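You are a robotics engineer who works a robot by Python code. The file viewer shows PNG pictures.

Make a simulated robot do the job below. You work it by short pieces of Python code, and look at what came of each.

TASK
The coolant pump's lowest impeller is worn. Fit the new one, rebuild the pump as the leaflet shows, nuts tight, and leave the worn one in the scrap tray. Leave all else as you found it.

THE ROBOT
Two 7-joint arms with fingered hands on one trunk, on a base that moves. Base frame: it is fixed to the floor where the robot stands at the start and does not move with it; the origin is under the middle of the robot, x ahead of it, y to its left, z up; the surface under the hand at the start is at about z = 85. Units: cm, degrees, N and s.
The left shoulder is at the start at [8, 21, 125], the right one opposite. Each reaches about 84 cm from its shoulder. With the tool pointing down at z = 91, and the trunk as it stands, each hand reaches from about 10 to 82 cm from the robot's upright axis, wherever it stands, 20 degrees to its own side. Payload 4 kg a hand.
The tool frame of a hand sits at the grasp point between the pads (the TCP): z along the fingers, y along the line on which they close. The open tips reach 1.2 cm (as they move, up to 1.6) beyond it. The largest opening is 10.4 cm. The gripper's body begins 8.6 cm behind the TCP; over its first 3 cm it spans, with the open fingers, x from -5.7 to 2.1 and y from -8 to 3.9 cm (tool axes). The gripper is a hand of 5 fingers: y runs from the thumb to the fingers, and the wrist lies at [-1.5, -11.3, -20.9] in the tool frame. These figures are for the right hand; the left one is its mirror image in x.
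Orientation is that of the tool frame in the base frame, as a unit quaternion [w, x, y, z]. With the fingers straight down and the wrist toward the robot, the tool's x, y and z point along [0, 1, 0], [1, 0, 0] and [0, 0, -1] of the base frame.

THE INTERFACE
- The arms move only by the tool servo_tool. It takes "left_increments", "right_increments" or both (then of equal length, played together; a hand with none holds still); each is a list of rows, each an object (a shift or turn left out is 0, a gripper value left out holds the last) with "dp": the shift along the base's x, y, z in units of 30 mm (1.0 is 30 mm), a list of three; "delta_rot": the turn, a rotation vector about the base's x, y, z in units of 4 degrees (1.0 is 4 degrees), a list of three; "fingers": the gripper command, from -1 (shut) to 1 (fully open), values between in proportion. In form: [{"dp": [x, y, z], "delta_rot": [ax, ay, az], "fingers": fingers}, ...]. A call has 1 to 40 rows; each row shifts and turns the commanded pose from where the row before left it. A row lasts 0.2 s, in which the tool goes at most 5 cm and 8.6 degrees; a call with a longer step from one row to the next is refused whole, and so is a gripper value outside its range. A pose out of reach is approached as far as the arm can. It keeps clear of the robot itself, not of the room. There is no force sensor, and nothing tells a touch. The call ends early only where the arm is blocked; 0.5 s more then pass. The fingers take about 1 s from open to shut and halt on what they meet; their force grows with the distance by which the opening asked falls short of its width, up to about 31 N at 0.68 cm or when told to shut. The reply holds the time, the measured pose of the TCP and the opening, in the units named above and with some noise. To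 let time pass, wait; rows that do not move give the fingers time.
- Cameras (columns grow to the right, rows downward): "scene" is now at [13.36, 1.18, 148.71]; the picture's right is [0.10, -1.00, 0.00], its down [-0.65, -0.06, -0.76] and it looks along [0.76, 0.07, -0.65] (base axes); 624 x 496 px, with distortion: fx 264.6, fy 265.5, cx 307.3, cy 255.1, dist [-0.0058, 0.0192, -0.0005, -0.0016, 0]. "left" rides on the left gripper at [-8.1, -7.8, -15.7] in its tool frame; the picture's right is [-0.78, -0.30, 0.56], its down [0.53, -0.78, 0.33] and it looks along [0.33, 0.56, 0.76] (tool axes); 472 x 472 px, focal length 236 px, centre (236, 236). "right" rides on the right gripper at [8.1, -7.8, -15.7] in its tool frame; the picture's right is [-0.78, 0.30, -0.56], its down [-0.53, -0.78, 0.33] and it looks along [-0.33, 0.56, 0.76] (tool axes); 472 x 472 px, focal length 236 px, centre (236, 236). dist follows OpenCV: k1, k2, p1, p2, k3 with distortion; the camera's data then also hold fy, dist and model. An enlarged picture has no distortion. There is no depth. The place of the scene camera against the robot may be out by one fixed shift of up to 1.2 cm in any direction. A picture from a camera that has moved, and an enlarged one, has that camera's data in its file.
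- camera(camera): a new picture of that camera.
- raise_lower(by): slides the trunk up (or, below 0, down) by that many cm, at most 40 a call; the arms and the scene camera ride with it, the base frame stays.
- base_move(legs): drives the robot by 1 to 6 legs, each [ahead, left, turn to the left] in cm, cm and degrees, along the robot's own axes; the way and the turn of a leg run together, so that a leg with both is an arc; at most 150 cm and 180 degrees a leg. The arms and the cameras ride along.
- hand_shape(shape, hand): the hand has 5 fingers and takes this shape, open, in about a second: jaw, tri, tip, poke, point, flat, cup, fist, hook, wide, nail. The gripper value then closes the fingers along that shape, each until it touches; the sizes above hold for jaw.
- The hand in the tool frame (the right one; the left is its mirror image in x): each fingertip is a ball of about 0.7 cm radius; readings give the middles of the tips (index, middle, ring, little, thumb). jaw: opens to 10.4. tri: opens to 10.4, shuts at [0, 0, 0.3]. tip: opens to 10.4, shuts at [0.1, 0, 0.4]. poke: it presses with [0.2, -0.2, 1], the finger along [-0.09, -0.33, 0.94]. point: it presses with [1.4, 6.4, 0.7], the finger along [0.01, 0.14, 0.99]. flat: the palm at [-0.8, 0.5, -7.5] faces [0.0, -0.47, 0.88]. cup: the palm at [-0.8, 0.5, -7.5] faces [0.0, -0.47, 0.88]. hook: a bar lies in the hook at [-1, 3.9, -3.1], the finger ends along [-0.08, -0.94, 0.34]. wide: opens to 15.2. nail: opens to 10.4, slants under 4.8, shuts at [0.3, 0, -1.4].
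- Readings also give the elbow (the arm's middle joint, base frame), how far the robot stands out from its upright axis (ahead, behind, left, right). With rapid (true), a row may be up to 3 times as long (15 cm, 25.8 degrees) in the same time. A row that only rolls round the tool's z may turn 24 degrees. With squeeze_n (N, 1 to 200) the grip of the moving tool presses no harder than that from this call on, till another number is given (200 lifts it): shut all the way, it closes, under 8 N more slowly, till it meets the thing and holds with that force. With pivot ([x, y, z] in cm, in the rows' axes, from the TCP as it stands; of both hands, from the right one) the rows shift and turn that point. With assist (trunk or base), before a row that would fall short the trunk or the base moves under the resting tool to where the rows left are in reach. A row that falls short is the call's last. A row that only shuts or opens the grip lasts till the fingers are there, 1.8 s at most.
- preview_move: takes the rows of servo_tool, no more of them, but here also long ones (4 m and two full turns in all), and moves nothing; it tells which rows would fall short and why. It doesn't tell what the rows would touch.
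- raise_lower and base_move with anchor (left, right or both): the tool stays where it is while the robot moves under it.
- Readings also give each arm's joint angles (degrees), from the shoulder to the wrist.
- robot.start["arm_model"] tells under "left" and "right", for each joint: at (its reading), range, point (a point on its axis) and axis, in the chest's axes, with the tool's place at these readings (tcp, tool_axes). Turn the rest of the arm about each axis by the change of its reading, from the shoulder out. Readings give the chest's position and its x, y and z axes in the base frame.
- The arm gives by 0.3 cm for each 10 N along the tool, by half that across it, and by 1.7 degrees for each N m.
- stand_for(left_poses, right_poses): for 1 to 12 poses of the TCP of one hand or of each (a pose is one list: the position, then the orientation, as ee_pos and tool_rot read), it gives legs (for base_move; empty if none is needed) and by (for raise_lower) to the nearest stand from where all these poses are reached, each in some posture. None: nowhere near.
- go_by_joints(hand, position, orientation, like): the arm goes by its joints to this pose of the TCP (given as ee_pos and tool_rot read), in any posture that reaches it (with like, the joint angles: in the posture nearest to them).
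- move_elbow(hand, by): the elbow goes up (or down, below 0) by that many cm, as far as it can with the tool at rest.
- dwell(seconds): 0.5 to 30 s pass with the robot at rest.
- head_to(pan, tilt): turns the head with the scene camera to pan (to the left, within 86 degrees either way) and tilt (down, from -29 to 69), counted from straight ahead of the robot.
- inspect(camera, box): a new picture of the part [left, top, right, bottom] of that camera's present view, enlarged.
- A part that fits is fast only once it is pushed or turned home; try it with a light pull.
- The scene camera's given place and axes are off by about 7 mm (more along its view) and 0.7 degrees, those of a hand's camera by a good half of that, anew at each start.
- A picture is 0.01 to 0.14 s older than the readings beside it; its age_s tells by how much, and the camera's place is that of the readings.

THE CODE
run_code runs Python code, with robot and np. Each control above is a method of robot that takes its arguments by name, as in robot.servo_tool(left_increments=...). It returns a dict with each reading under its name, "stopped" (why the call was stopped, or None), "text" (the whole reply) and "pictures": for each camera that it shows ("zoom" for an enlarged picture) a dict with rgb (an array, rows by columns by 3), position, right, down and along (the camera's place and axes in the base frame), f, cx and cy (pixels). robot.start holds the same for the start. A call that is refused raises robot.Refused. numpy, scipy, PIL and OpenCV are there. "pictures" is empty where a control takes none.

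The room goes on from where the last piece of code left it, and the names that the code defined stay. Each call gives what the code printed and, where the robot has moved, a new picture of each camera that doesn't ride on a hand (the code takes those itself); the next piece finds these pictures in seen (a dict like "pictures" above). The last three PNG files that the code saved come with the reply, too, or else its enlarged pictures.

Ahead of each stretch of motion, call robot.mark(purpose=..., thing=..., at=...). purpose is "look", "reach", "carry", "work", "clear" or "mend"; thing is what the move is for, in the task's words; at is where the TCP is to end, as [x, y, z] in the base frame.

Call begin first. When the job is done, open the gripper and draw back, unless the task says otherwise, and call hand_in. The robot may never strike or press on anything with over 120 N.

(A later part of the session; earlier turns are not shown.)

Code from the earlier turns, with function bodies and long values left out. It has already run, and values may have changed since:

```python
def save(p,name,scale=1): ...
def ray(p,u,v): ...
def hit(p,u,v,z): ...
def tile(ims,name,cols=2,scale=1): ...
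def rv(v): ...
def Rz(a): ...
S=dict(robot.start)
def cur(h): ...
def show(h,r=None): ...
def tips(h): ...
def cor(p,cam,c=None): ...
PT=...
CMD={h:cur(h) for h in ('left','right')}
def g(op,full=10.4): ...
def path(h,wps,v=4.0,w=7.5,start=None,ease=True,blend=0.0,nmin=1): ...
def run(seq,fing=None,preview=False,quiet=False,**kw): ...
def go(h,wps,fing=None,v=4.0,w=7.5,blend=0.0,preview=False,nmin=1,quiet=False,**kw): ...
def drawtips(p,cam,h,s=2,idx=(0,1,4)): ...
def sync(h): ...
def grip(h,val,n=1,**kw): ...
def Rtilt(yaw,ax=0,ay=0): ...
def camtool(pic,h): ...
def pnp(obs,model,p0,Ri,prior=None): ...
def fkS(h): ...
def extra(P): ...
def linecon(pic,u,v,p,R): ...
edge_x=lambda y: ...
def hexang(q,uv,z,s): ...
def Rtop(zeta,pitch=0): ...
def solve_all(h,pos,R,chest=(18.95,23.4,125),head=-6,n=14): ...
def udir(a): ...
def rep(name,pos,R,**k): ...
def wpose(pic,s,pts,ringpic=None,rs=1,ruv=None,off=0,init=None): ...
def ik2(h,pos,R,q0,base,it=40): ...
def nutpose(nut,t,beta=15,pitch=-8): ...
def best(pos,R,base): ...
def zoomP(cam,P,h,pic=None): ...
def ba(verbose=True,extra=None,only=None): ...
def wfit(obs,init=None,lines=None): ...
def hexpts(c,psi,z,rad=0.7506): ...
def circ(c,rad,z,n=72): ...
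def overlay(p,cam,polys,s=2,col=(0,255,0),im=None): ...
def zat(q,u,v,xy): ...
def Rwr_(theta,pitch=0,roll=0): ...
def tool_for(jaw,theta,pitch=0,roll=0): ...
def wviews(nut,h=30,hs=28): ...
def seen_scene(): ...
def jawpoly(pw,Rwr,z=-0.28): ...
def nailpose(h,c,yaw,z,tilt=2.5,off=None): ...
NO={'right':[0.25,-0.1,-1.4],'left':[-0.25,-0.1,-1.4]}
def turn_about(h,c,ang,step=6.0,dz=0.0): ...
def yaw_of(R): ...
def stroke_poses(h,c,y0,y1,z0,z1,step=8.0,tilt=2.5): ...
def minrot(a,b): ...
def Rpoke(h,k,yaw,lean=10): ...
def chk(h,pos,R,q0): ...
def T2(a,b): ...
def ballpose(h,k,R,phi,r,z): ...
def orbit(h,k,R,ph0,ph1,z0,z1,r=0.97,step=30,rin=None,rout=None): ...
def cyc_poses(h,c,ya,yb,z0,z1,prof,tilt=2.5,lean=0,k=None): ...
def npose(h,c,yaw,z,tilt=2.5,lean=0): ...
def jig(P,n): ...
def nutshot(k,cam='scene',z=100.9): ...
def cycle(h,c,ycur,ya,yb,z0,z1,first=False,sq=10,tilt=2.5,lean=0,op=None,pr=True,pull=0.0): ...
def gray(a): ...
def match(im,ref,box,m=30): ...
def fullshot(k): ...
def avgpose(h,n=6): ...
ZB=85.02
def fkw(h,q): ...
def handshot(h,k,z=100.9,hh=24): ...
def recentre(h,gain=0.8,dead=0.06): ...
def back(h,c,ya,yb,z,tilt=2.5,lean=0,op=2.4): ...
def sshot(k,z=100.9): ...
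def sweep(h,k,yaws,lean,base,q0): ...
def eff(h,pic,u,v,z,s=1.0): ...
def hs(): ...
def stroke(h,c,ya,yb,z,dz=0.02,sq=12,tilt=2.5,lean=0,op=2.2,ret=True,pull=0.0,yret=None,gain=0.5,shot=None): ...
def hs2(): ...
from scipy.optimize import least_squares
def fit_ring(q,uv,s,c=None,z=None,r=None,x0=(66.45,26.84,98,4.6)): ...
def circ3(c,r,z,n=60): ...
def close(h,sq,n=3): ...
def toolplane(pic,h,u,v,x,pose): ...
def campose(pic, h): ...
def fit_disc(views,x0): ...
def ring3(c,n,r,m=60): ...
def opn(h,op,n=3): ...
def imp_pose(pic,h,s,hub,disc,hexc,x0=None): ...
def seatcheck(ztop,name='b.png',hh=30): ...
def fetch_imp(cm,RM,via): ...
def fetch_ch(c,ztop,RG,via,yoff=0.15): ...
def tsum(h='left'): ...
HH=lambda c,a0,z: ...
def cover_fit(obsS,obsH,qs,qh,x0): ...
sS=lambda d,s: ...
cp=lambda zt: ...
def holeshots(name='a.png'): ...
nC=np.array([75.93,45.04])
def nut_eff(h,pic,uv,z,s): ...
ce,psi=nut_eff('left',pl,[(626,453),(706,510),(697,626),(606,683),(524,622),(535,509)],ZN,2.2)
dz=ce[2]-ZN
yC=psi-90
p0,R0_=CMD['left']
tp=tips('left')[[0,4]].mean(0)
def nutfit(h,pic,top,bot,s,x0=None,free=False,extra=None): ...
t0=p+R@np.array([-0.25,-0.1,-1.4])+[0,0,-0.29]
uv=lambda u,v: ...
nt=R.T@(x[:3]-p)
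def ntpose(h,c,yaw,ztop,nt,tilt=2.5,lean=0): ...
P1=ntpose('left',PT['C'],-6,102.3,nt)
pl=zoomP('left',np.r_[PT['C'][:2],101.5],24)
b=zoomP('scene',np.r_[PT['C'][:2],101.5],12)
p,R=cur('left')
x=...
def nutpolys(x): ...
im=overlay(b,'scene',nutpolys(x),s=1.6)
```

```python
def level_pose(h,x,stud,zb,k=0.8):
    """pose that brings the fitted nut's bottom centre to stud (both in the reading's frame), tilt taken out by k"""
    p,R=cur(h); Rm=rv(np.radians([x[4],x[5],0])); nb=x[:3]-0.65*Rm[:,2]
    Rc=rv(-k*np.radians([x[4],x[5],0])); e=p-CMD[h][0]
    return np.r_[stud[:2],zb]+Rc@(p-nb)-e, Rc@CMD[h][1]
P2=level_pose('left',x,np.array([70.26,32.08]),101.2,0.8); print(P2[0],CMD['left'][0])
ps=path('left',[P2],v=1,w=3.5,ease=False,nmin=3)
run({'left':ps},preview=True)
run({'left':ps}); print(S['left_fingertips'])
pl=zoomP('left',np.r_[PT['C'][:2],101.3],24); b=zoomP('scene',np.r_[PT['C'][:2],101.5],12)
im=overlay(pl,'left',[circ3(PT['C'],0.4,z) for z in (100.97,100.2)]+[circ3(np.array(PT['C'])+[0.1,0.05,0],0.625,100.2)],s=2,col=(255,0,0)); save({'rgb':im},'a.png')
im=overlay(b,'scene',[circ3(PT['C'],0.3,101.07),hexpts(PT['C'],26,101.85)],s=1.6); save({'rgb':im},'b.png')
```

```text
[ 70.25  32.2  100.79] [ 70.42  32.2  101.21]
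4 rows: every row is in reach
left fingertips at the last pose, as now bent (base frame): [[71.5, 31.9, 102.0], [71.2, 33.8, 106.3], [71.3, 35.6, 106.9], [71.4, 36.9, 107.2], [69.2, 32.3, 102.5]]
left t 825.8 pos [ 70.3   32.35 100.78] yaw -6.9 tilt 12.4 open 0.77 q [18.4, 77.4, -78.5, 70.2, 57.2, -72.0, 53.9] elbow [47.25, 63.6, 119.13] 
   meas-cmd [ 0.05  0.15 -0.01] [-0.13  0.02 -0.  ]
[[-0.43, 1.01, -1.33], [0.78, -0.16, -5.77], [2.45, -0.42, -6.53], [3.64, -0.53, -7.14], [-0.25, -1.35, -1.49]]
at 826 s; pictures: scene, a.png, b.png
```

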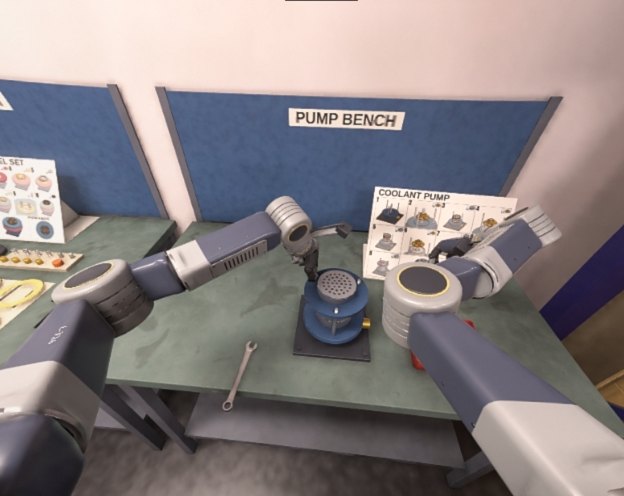

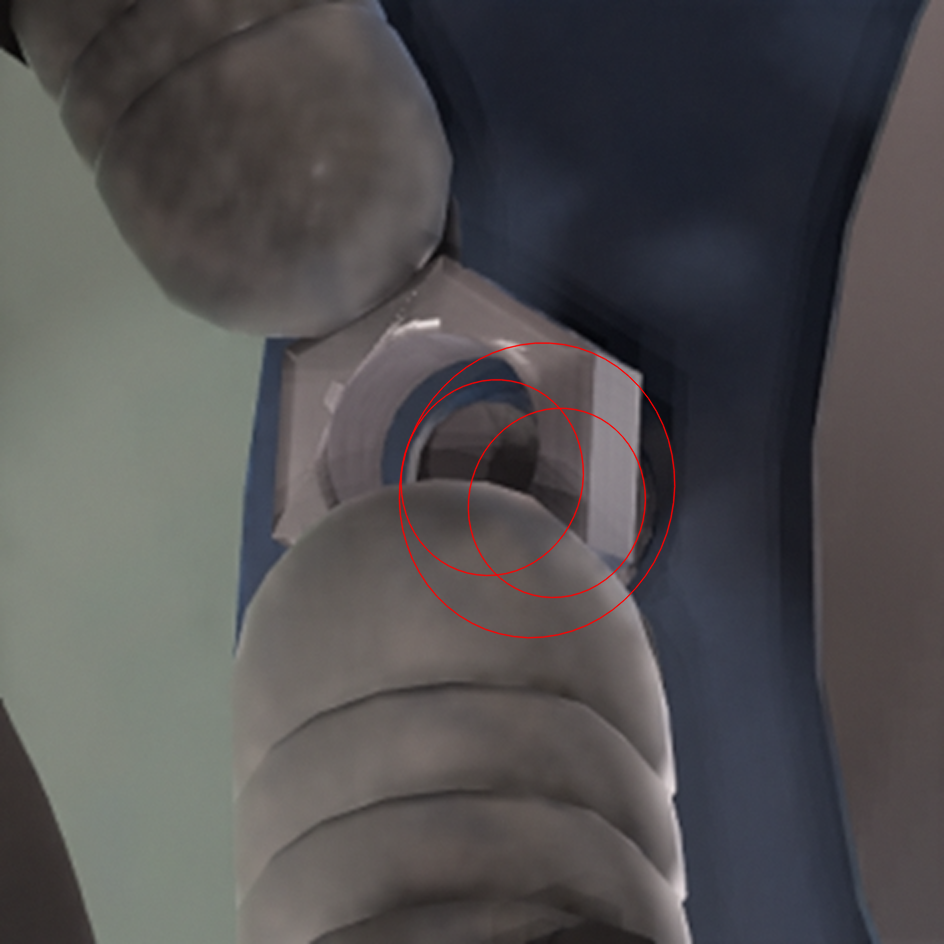

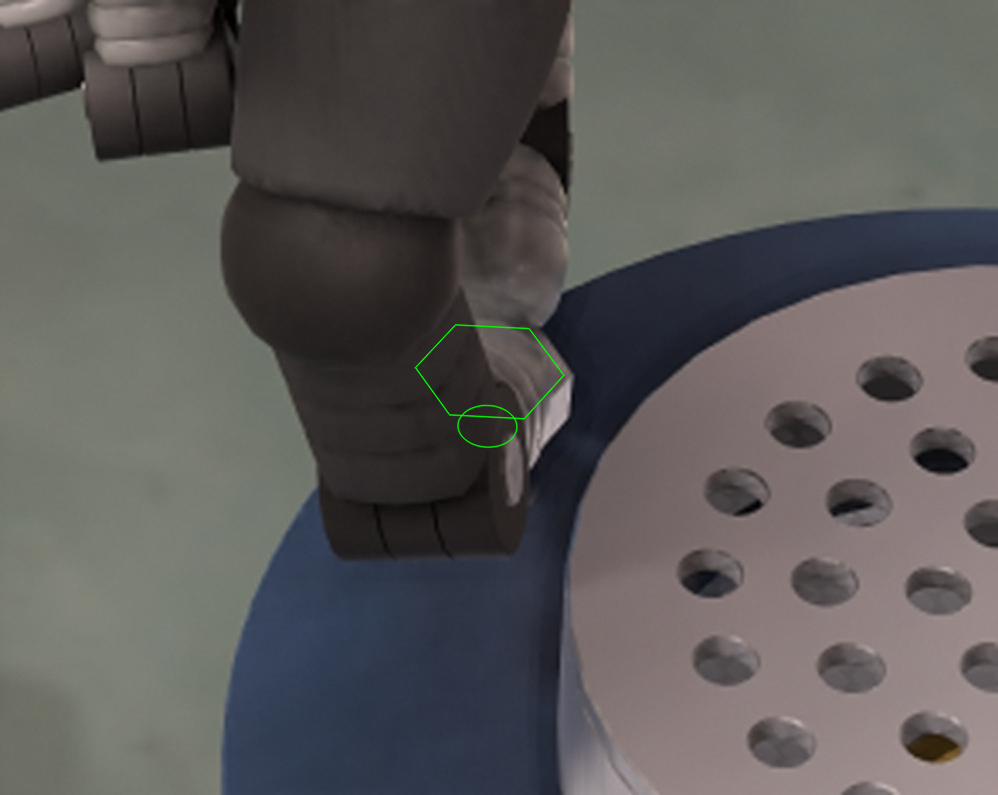

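```python
p2,R2=CMD['left']
run({'left':[(p2+[0.01,0.06,-d],R2) for d in (0.1,0.25,0.4,0.52)]}); print(S['left_fingertips'])
pl=zoomP('left',np.r_[PT['C'][:2],101.3],24); b=zoomP('scene',np.r_[PT['C'][:2],101.5],12)
im=overlay(pl,'left',[hexpts(PT['C'],26,101.33),circ3(PT['C'],0.3,101.07)],s=2); save({'rgb':im},'a.png')
im=overlay(b,'scene',[hexpts(PT['C'],26,101.33),hexpts(PT['C'],26,100.68)],s=1.6); save({'rgb':im},'b.png')
```

```text
left t 826.7 pos [ 70.39  32.38 100.29] yaw -6.9 tilt 12.4 open 0.76 q [18.5, 76.8, -78.7, 70.1, 56.7, -71.5, 53.8] elbow [46.89, 63.5, 118.95] 
   meas-cmd [0.13 0.12 0.02] [-0.21 -0.06  0.01]
[[-0.43, 1.01, -1.33], [0.78, -0.16, -5.77], [2.45, -0.42, -6.53], [3.64, -0.53, -7.14], [-0.25, -1.35, -1.49]]
at 827 s; pictures: scene, a.png, b.png
```

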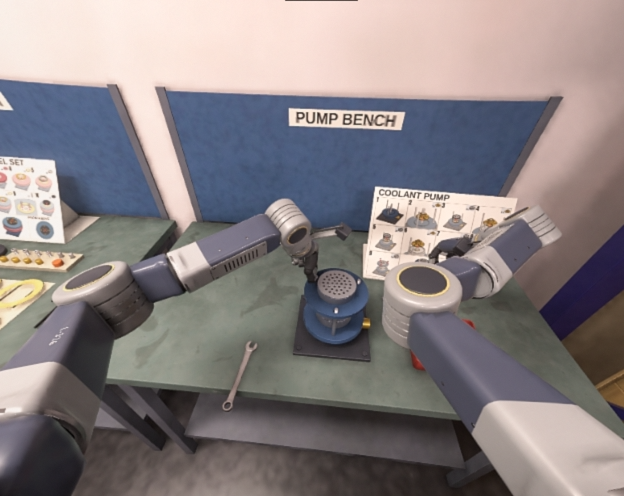

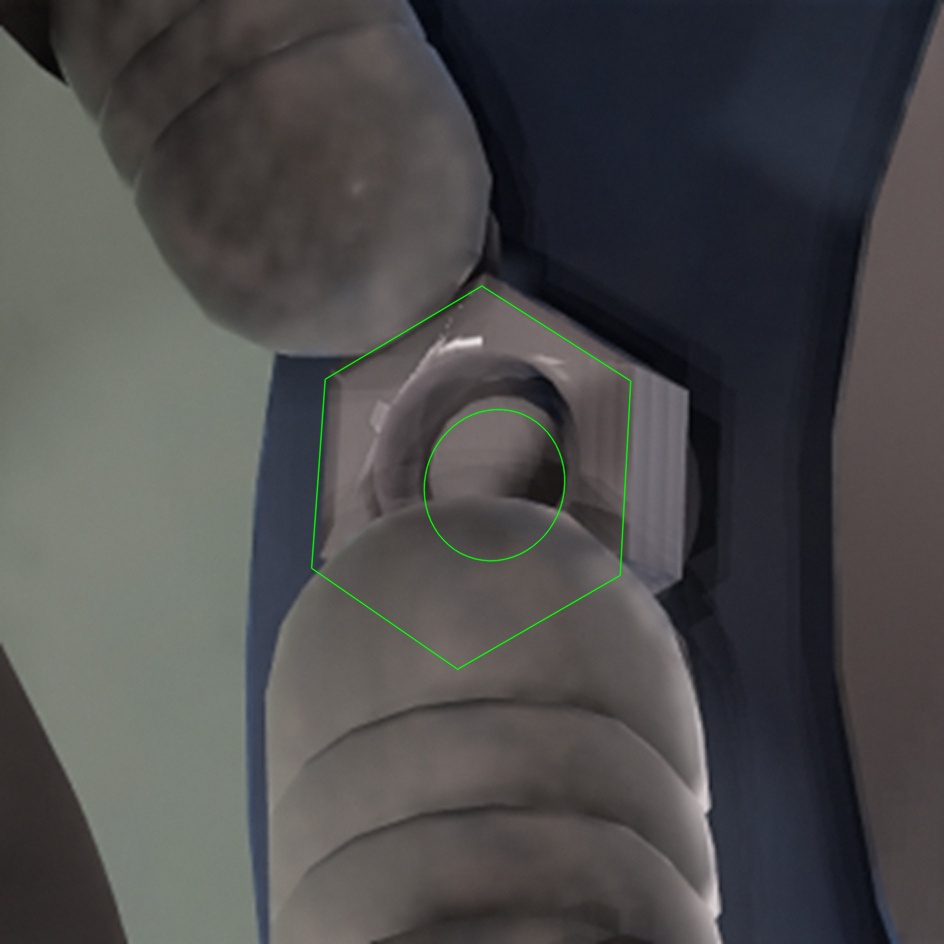

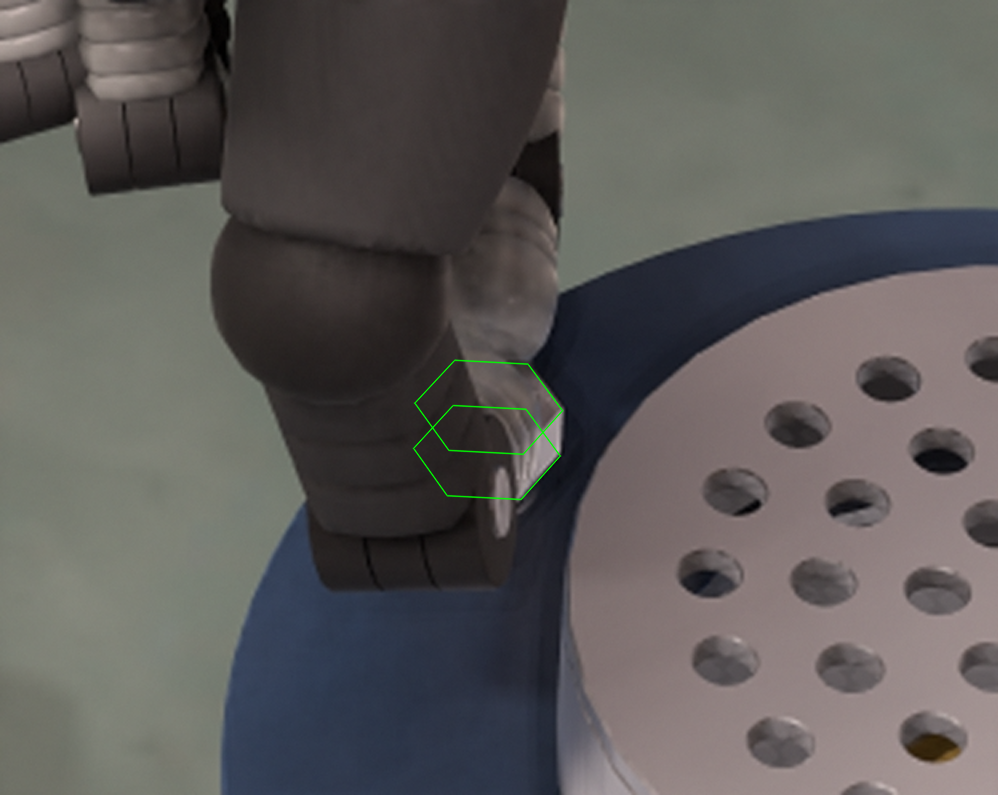

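```python
robot.mark(purpose='work',thing='nut',at=[70.4,32.4,100.1])
NO['left']=[-0.3,-0.1,-1.4]; cC=np.array(PT['C'][:2])
def camtool(h,pic):
    p,R=cur(h); return R.T@(np.array(pic['position'])-p)
print(camtool('left',pl))
recentre('left',0.6)
p2,R2=CMD['left']; Pn=npose('left',cC,-5,101.5)
ps=[(p2,R2)]+path('left',[Pn],v=1,w=4,ease=False,nmin=3)
run({'left':ps},{'left':g(2.2)}); print(S['left_fingertips'])
pl=zoomP('left',np.r_[cC,101.3],24); print(camtool('left',pl))
im=overlay(pl,'left',[hexpts(cC,25,101.31),circ3(cC,0.3,101.07)],s=2); save({'rgb':im},'a.png')
```

```text
[ -8.03  -7.71 -15.67]
left t 828.8 pos [ 70.42  32.54 100.09] yaw -5.0 tilt 2.7 open 2.22 q [15.9, 78.2, -83.6, 73.6, 47.1, -74.6, 60.9] elbow [47.56, 62.35, 119.85] 
   meas-cmd [ 0.05  0.06 -0.01] [ 0.14  0.17 -0.03]
[[-0.29, 1.86, -1.42], [0.81, -0.35, -4.67], [2.53, -0.76, -5.64], [3.58, -0.83, -6.19], [-0.21, -1.9, -1.49]]
[ -8.05  -7.69 -15.69]
at 829 s; pictures: scene, a.png
```

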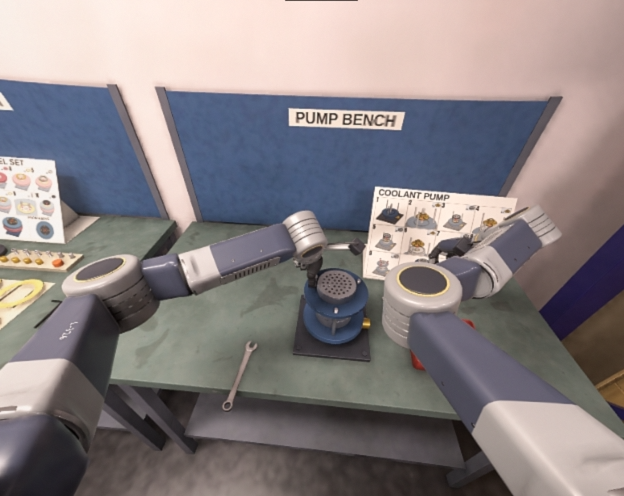

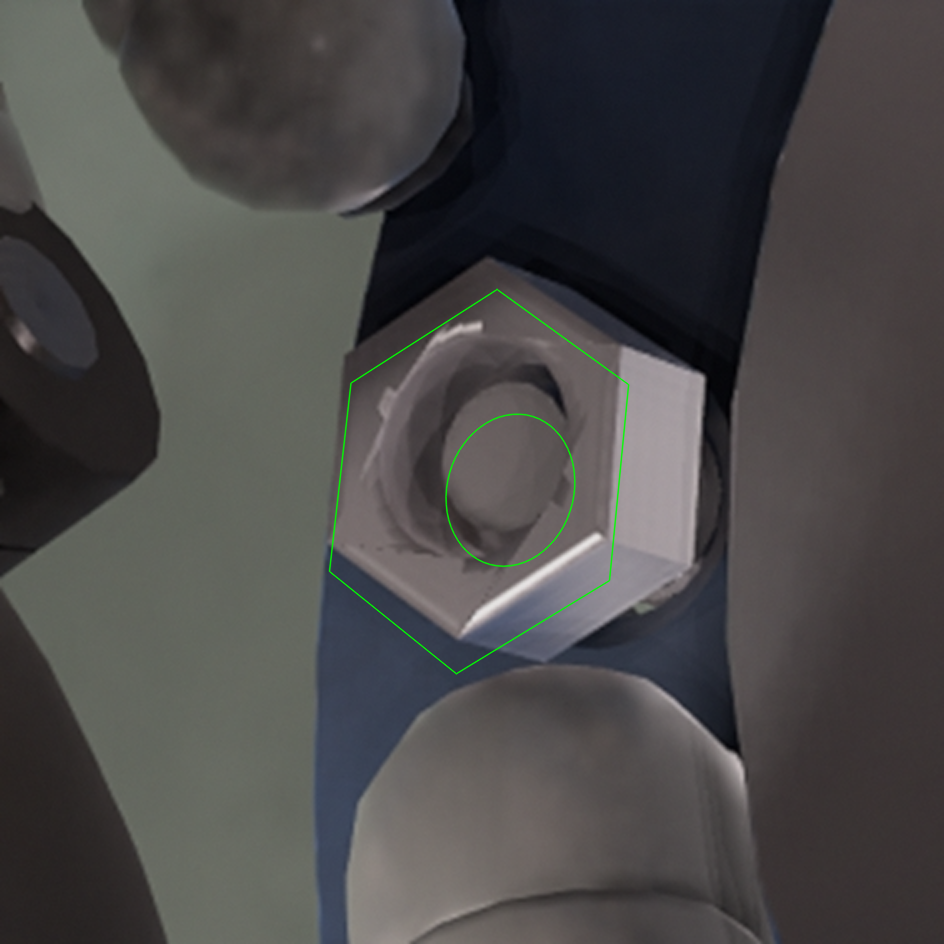

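```python
cCe=cC+[0.08,-0.02]
def nutshot(h,k,rise,psi=25,s=1.0):
    q=zoomP(h,np.r_[PT[k][:2],101.0],20); return q
zc_=101.5; shots=[nutshot('left','C',0)]
for i in range(5):
    stroke('left',cCe,-5,-65,zc_,dz=-0.04,sq=10); zc_-=0.03
    shots.append(nutshot('left','C',0))
tile([s_['rgb'][60:420,60:420] for s_ in shots],'a.png',cols=3,scale=1.3)
```

```text
t 833.2 corr [ 0.05  0.06 -0.01] now [-0.01 -0.1   0.02] open 2.15 stop None
t 837.5 corr [-0.01 -0.1   0.02] now [-0.08 -0.01 -0.1 ] open 2.24 stop None
t 841.9 corr [-0.08 -0.01 -0.1 ] now [-0.03 -0.01  0.04] open 2.24 stop None
t 846.5 corr [-0.03 -0.01  0.04] now [-0.   -0.01  0.1 ] open 2.21 stop None
t 850.8 corr [-0.   -0.01  0.1 ] now [-0.16 -0.08 -0.07] open 2.26 stop None
at 851 s; pictures: scene, a.png
```

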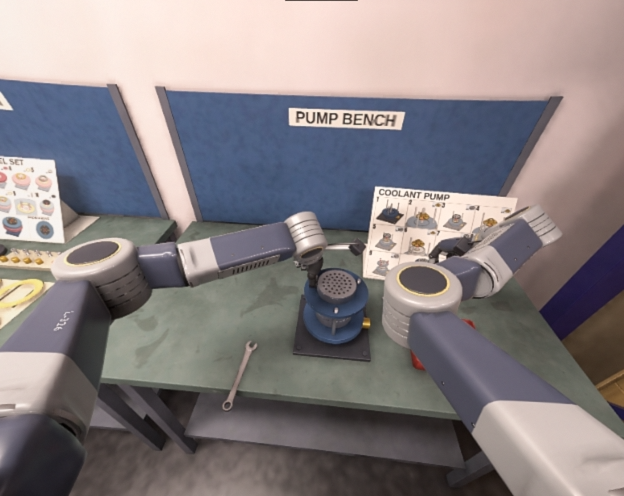

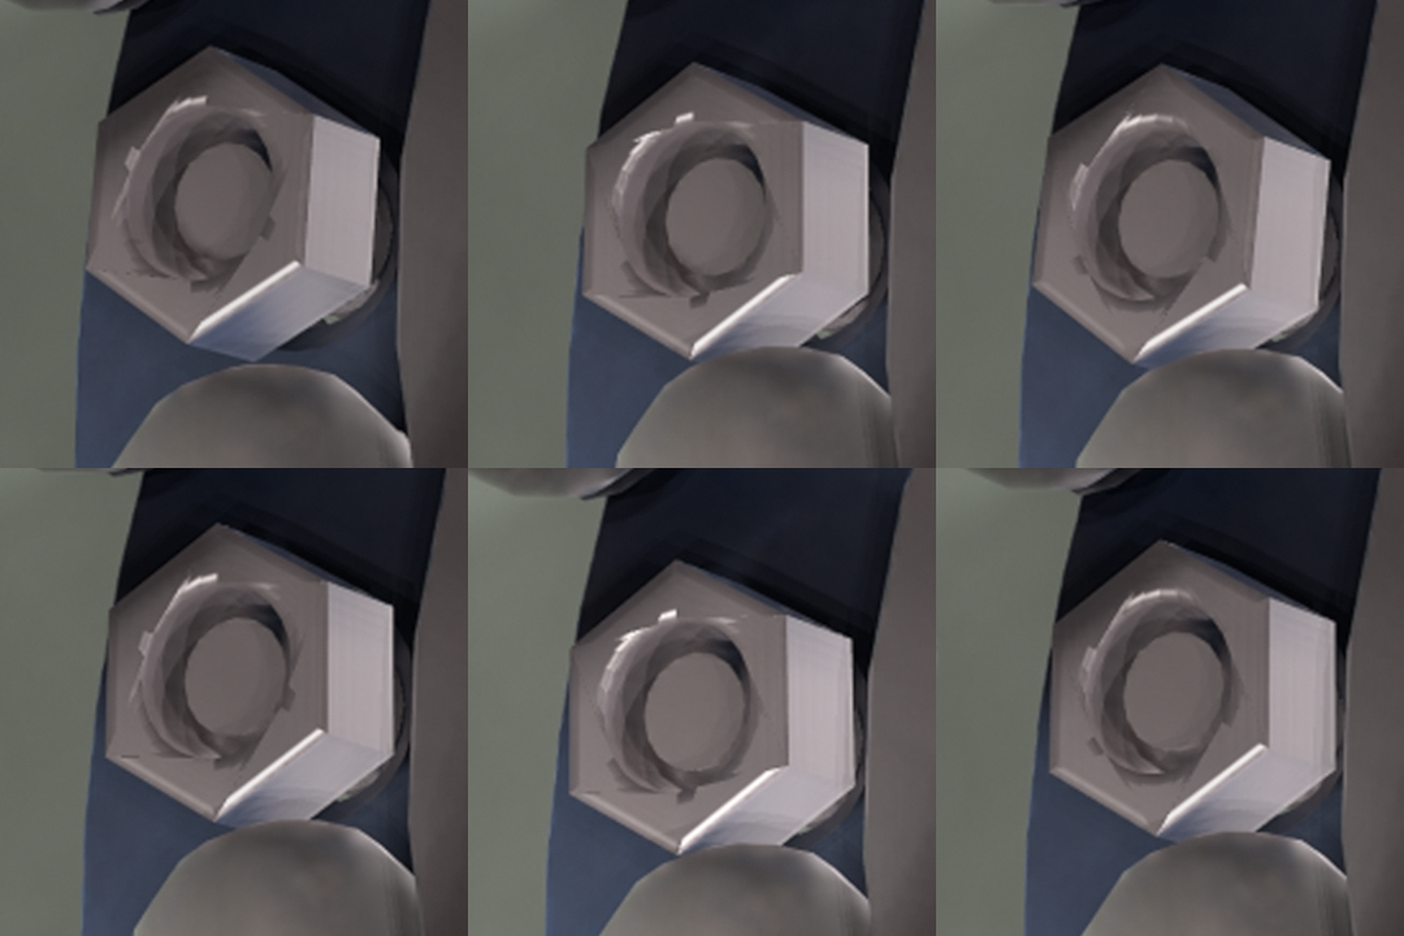

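```python
shots=[]
for i in range(12):
    stroke('left',cCe,-5,-65,zc_,dz=-0.02,sq=12); zc_=max(zc_-0.02,101.16)
    shots.append(nutshot('left','C',0))
tile([s_['rgb'][60:420,60:420] for s_ in shots],'a.png',cols=4,scale=1.0)
```

```text
t 855.4 corr [-0.16 -0.08 -0.07] now [ 0.08 -0.02 -0.04] open 2.3 stop None
t 860.0 corr [ 0.08 -0.02 -0.04] now [ 0.02 -0.17  0.09] open 2.21 stop None
t 864.3 corr [ 0.02 -0.17  0.09] now [-0.06  0.09 -0.01] open 2.26 stop None
t 869.0 corr [-0.06  0.09 -0.01] now [-0.03 -0.1  -0.04] open 2.25 stop None
t 873.4 corr [-0.03 -0.1  -0.04] now [ 0.06 -0.04  0.15] open 2.2 stop None
t 877.8 corr [ 0.06 -0.04  0.15] now [ 0.02 -0.01  0.  ] open 2.24 stop None
t 882.4 corr [ 0.02 -0.01  0.  ] now [-0.06  0.09  0.07] open 2.26 stop None
t 886.9 corr [-0.06  0.09  0.07] now [ 0.03 -0.21  0.06] open 2.17 stop None
t 891.1 corr [ 0.03 -0.21  0.06] now [-0.13  0.19  0.02] open 2.22 stop None
t 895.5 corr [-0.13  0.19  0.02] now [ 0.06 -0.21  0.05] open 2.21 stop None
t 899.9 corr [ 0.06 -0.21  0.05] now [ 0.04 -0.05  0.08] open 2.21 stop None
t 904.2 corr [ 0.04 -0.05  0.08] now [ 0.02 -0.05  0.07] open 2.26 stop None
at 904 s; pictures: scene, a.png
```

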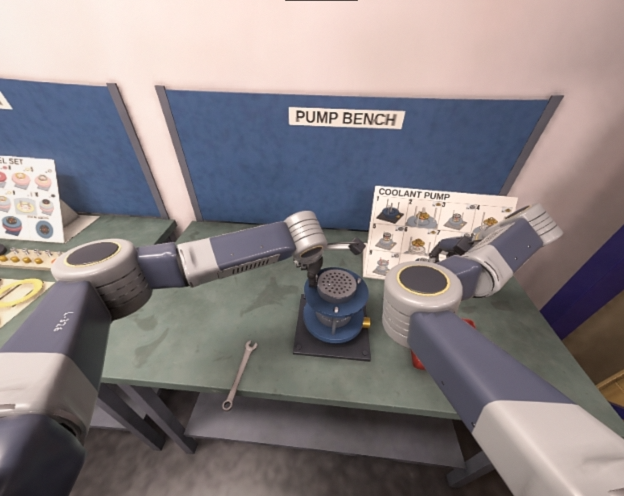

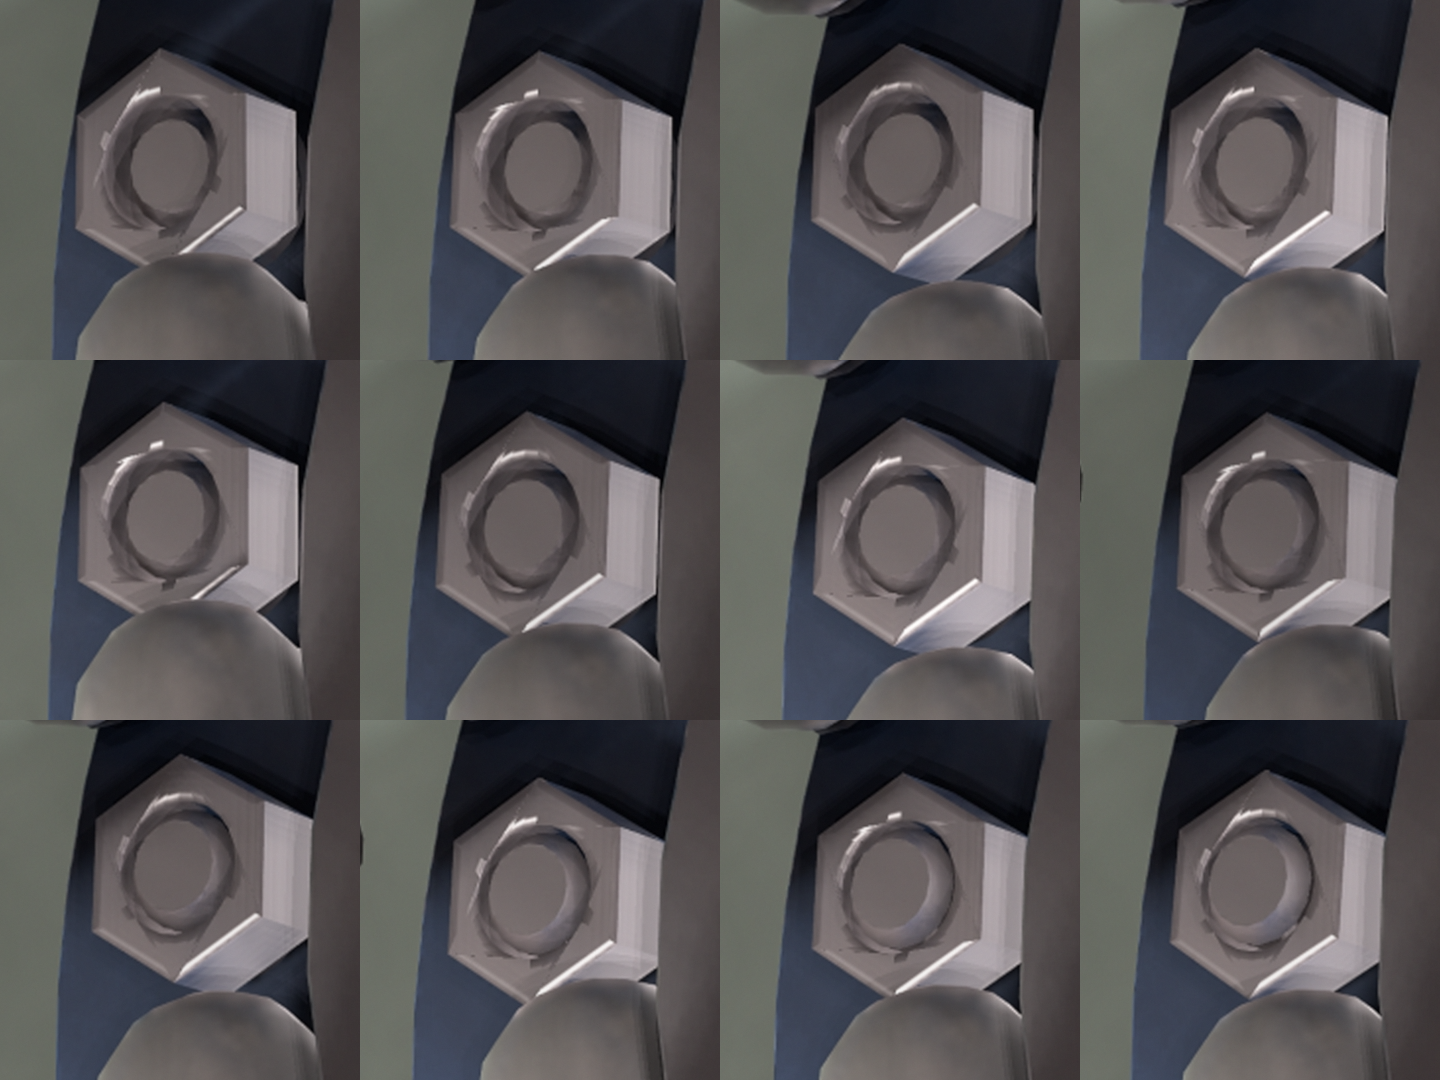

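```python
shots=[]
for i in range(4):
    stroke('left',cCe,-5,-65,zc_,dz=-0.01,sq=14)
    shots.append(nutshot('left','C',0))
tile([s_['rgb'][60:420,60:420] for s_ in shots],'a.png',cols=4,scale=1.0)
```

```text
t 908.6 corr [ 0.02 -0.05  0.07] now [-0.07  0.09 -0.08] open 2.21 stop None
t 912.9 corr [-0.07  0.09 -0.08] now [ 0.1  -0.04 -0.02] open 2.3 stop None
t 917.2 corr [ 0.1  -0.04 -0.02] now [-0.14 -0.01  0.11] open 2.23 stop None
t 921.5 corr [-0.14 -0.01  0.11] now [-0.03 -0.07 -0.03] open 2.27 stop None
at 922 s; pictures: scene, a.png
```

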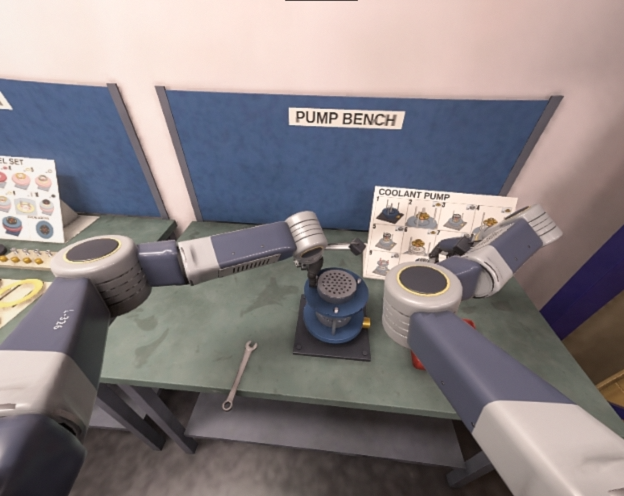

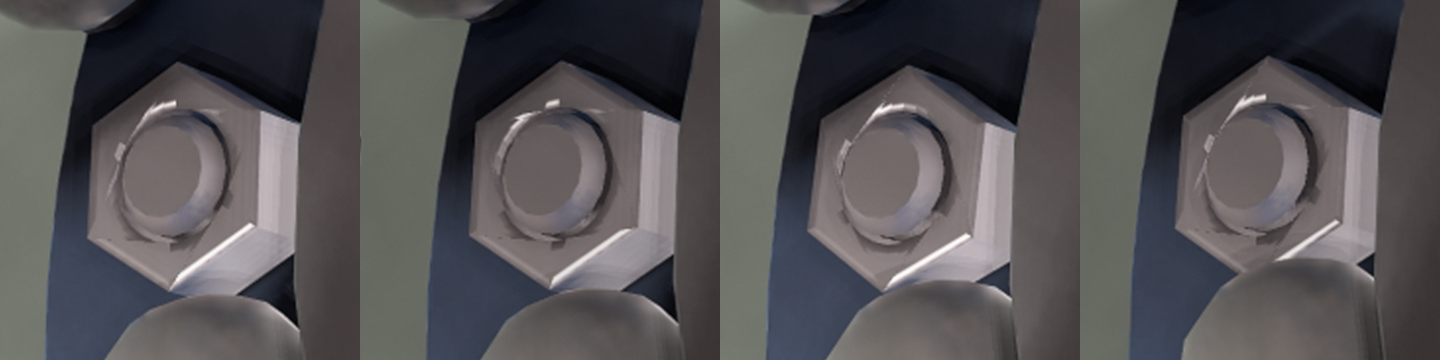

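```python
shots=[shots[-1]]
stroke('left',cCe,-5,-65,zc_,dz=0,sq=16)
shots.append(nutshot('left','C',0))
tile([s_['rgb'][60:420,60:420] for s_ in shots],'a.png',cols=2,scale=2)
```

```text
t 926.0 corr [-0.03 -0.07 -0.03] now [-0.05 -0.08 -0.17] open 2.28 stop None
at 926 s; pictures: scene, a.png
```

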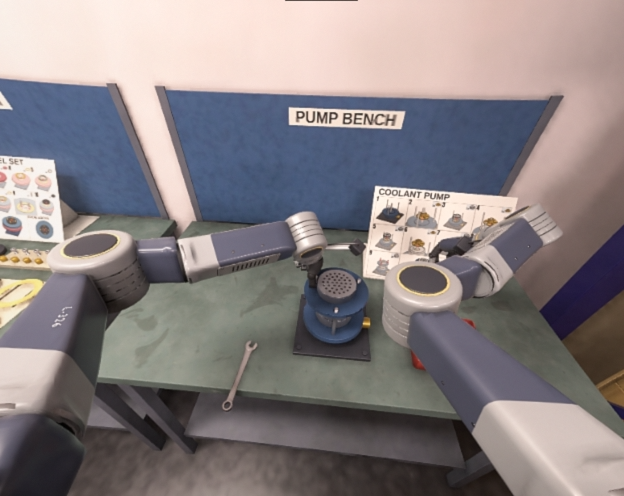

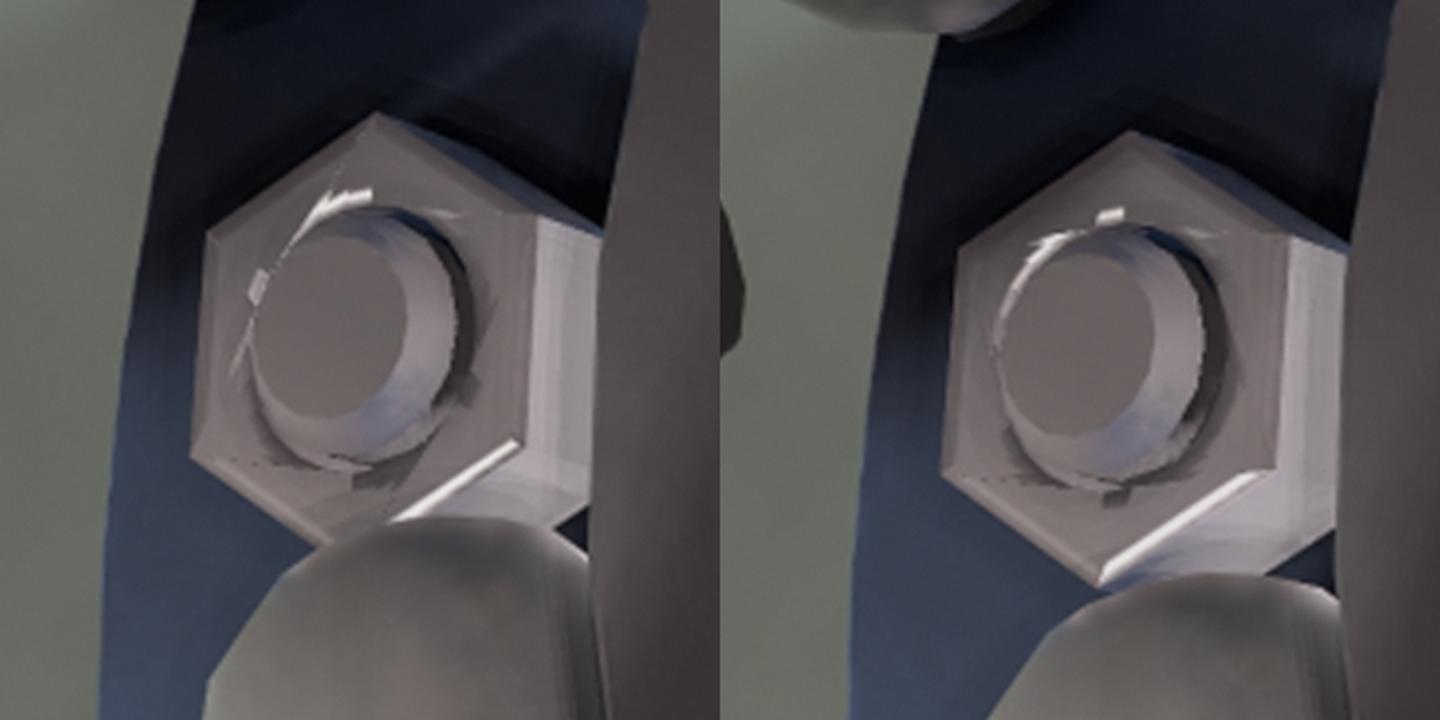

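```python
shots=[shots[-1]]
stroke('left',cCe,-5,-65,zc_,dz=0,sq=18)
shots.append(nutshot('left','C',0))
tile([s_['rgb'][60:420,60:420] for s_ in shots],'a.png',cols=2,scale=2)
```

```text
t 930.6 corr [-0.05 -0.08 -0.17] now [-0.12 -0.07  0.06] open 2.28 stop None
at 931 s; pictures: scene, a.png
```

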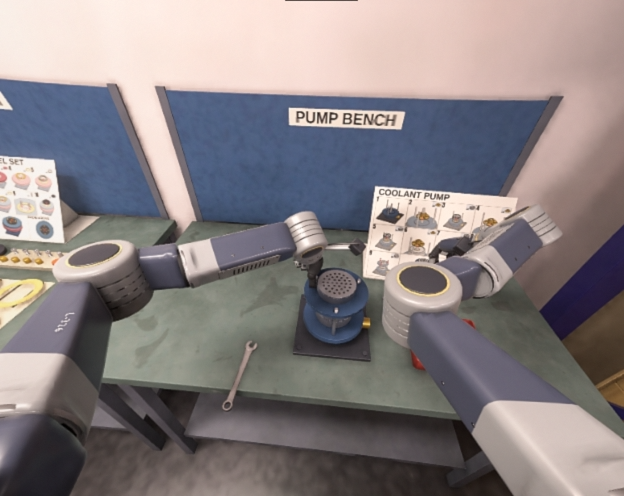

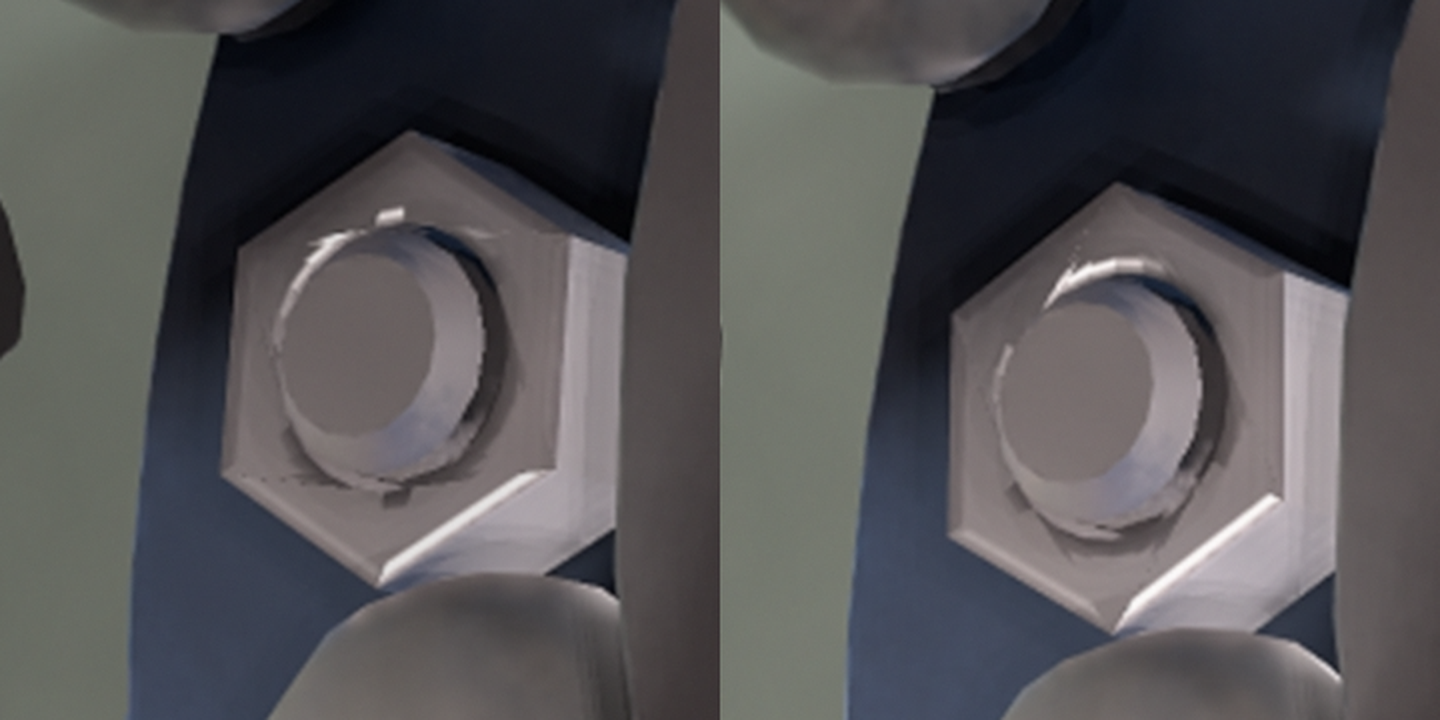

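```python
shots=[shots[-1]]
stroke('left',cCe,-3,-65,zc_,dz=0,sq=18)
shots.append(nutshot('left','C',0))
tile([s_['rgb'][60:420,60:420] for s_ in shots],'a.png',cols=2,scale=2)
```

```text
t 935.3 corr [-0.12 -0.07  0.06] now [ 0.07 -0.05  0.13] open 2.25 stop None
at 935 s; pictures: scene, a.png
```

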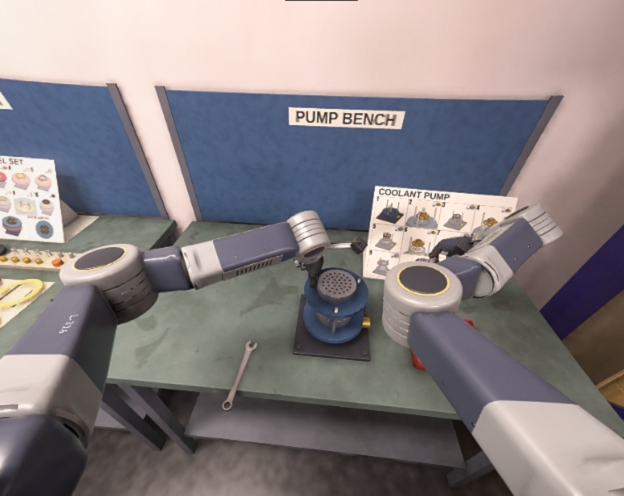

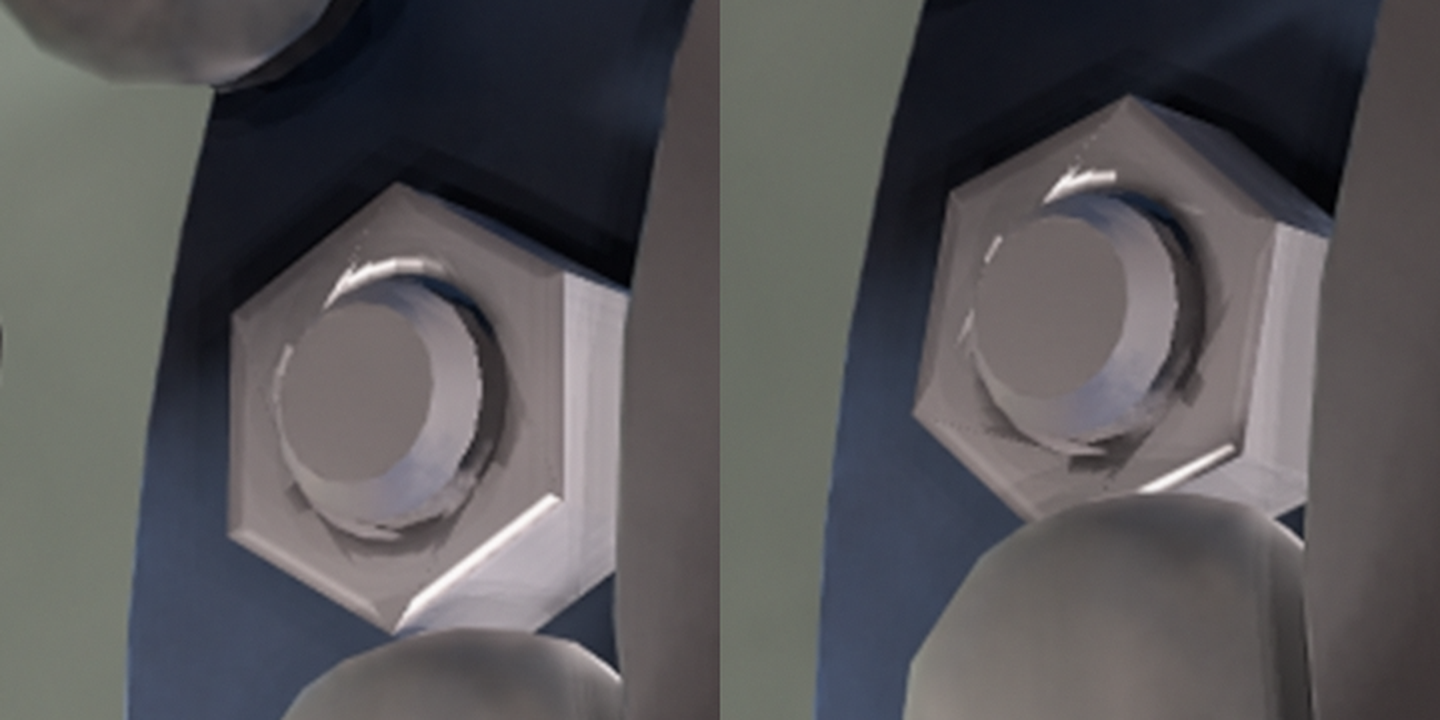

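```python
def protr(h,pic,stud_uv,nut_uv,s=2,o=60):
    q=cor(pic,h); X=hit(q,stud_uv[0]/s+o,stud_uv[1]/s+o,101.07); Y=zat(q,nut_uv[0]/s+o,nut_uv[1]/s+o,X[:2]); return (101.07-Y[2]).round(3)
print(protr('left',shots[1],(1051-720,308),(1095-720,319)), protr('left',shots[0],(356,392),(396,405)))
b=zoomP('scene',np.r_[cC,100.6],10); save(b,'b.png',1.5)
pr=zoomP('left',np.r_[cC,100.6],40); save(pr,'a.png',2)
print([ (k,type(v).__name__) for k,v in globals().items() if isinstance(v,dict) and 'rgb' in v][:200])
```

```text
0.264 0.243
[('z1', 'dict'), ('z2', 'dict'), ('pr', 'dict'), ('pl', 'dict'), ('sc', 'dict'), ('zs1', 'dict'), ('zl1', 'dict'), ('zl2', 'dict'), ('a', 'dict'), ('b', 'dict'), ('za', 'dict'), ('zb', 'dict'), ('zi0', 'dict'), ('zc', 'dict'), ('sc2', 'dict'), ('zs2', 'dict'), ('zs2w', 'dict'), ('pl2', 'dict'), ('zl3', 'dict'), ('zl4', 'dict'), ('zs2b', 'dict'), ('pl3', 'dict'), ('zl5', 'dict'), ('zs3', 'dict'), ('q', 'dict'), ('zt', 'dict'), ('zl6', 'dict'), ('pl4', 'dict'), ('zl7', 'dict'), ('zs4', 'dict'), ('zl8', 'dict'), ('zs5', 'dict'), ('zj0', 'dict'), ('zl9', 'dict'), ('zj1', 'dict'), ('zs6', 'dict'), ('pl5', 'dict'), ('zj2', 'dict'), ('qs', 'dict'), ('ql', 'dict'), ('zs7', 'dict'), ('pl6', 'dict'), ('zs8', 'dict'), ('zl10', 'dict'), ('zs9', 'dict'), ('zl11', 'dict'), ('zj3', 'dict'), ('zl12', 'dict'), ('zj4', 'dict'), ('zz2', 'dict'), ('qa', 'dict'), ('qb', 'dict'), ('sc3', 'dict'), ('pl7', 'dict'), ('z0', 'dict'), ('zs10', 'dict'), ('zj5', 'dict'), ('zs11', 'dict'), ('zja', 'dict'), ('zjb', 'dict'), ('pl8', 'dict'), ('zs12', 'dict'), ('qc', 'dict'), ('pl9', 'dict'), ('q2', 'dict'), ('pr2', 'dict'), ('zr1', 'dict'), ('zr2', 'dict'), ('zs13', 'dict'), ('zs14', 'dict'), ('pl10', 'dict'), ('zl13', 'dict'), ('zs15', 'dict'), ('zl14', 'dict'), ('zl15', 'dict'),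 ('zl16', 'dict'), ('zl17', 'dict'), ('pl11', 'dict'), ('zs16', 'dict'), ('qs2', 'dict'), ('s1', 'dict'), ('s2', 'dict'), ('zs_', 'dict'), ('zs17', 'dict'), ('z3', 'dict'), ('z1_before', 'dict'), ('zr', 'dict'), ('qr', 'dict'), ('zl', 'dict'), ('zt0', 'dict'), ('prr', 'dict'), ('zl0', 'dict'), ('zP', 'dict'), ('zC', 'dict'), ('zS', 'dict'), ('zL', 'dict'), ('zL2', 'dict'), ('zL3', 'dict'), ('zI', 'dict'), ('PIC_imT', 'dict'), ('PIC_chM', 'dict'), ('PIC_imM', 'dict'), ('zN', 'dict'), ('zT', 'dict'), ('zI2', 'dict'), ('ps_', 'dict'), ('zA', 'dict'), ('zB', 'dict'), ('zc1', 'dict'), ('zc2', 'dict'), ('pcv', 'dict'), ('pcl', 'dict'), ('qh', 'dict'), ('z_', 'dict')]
at 935 s; pictures: b.png, a.png
```

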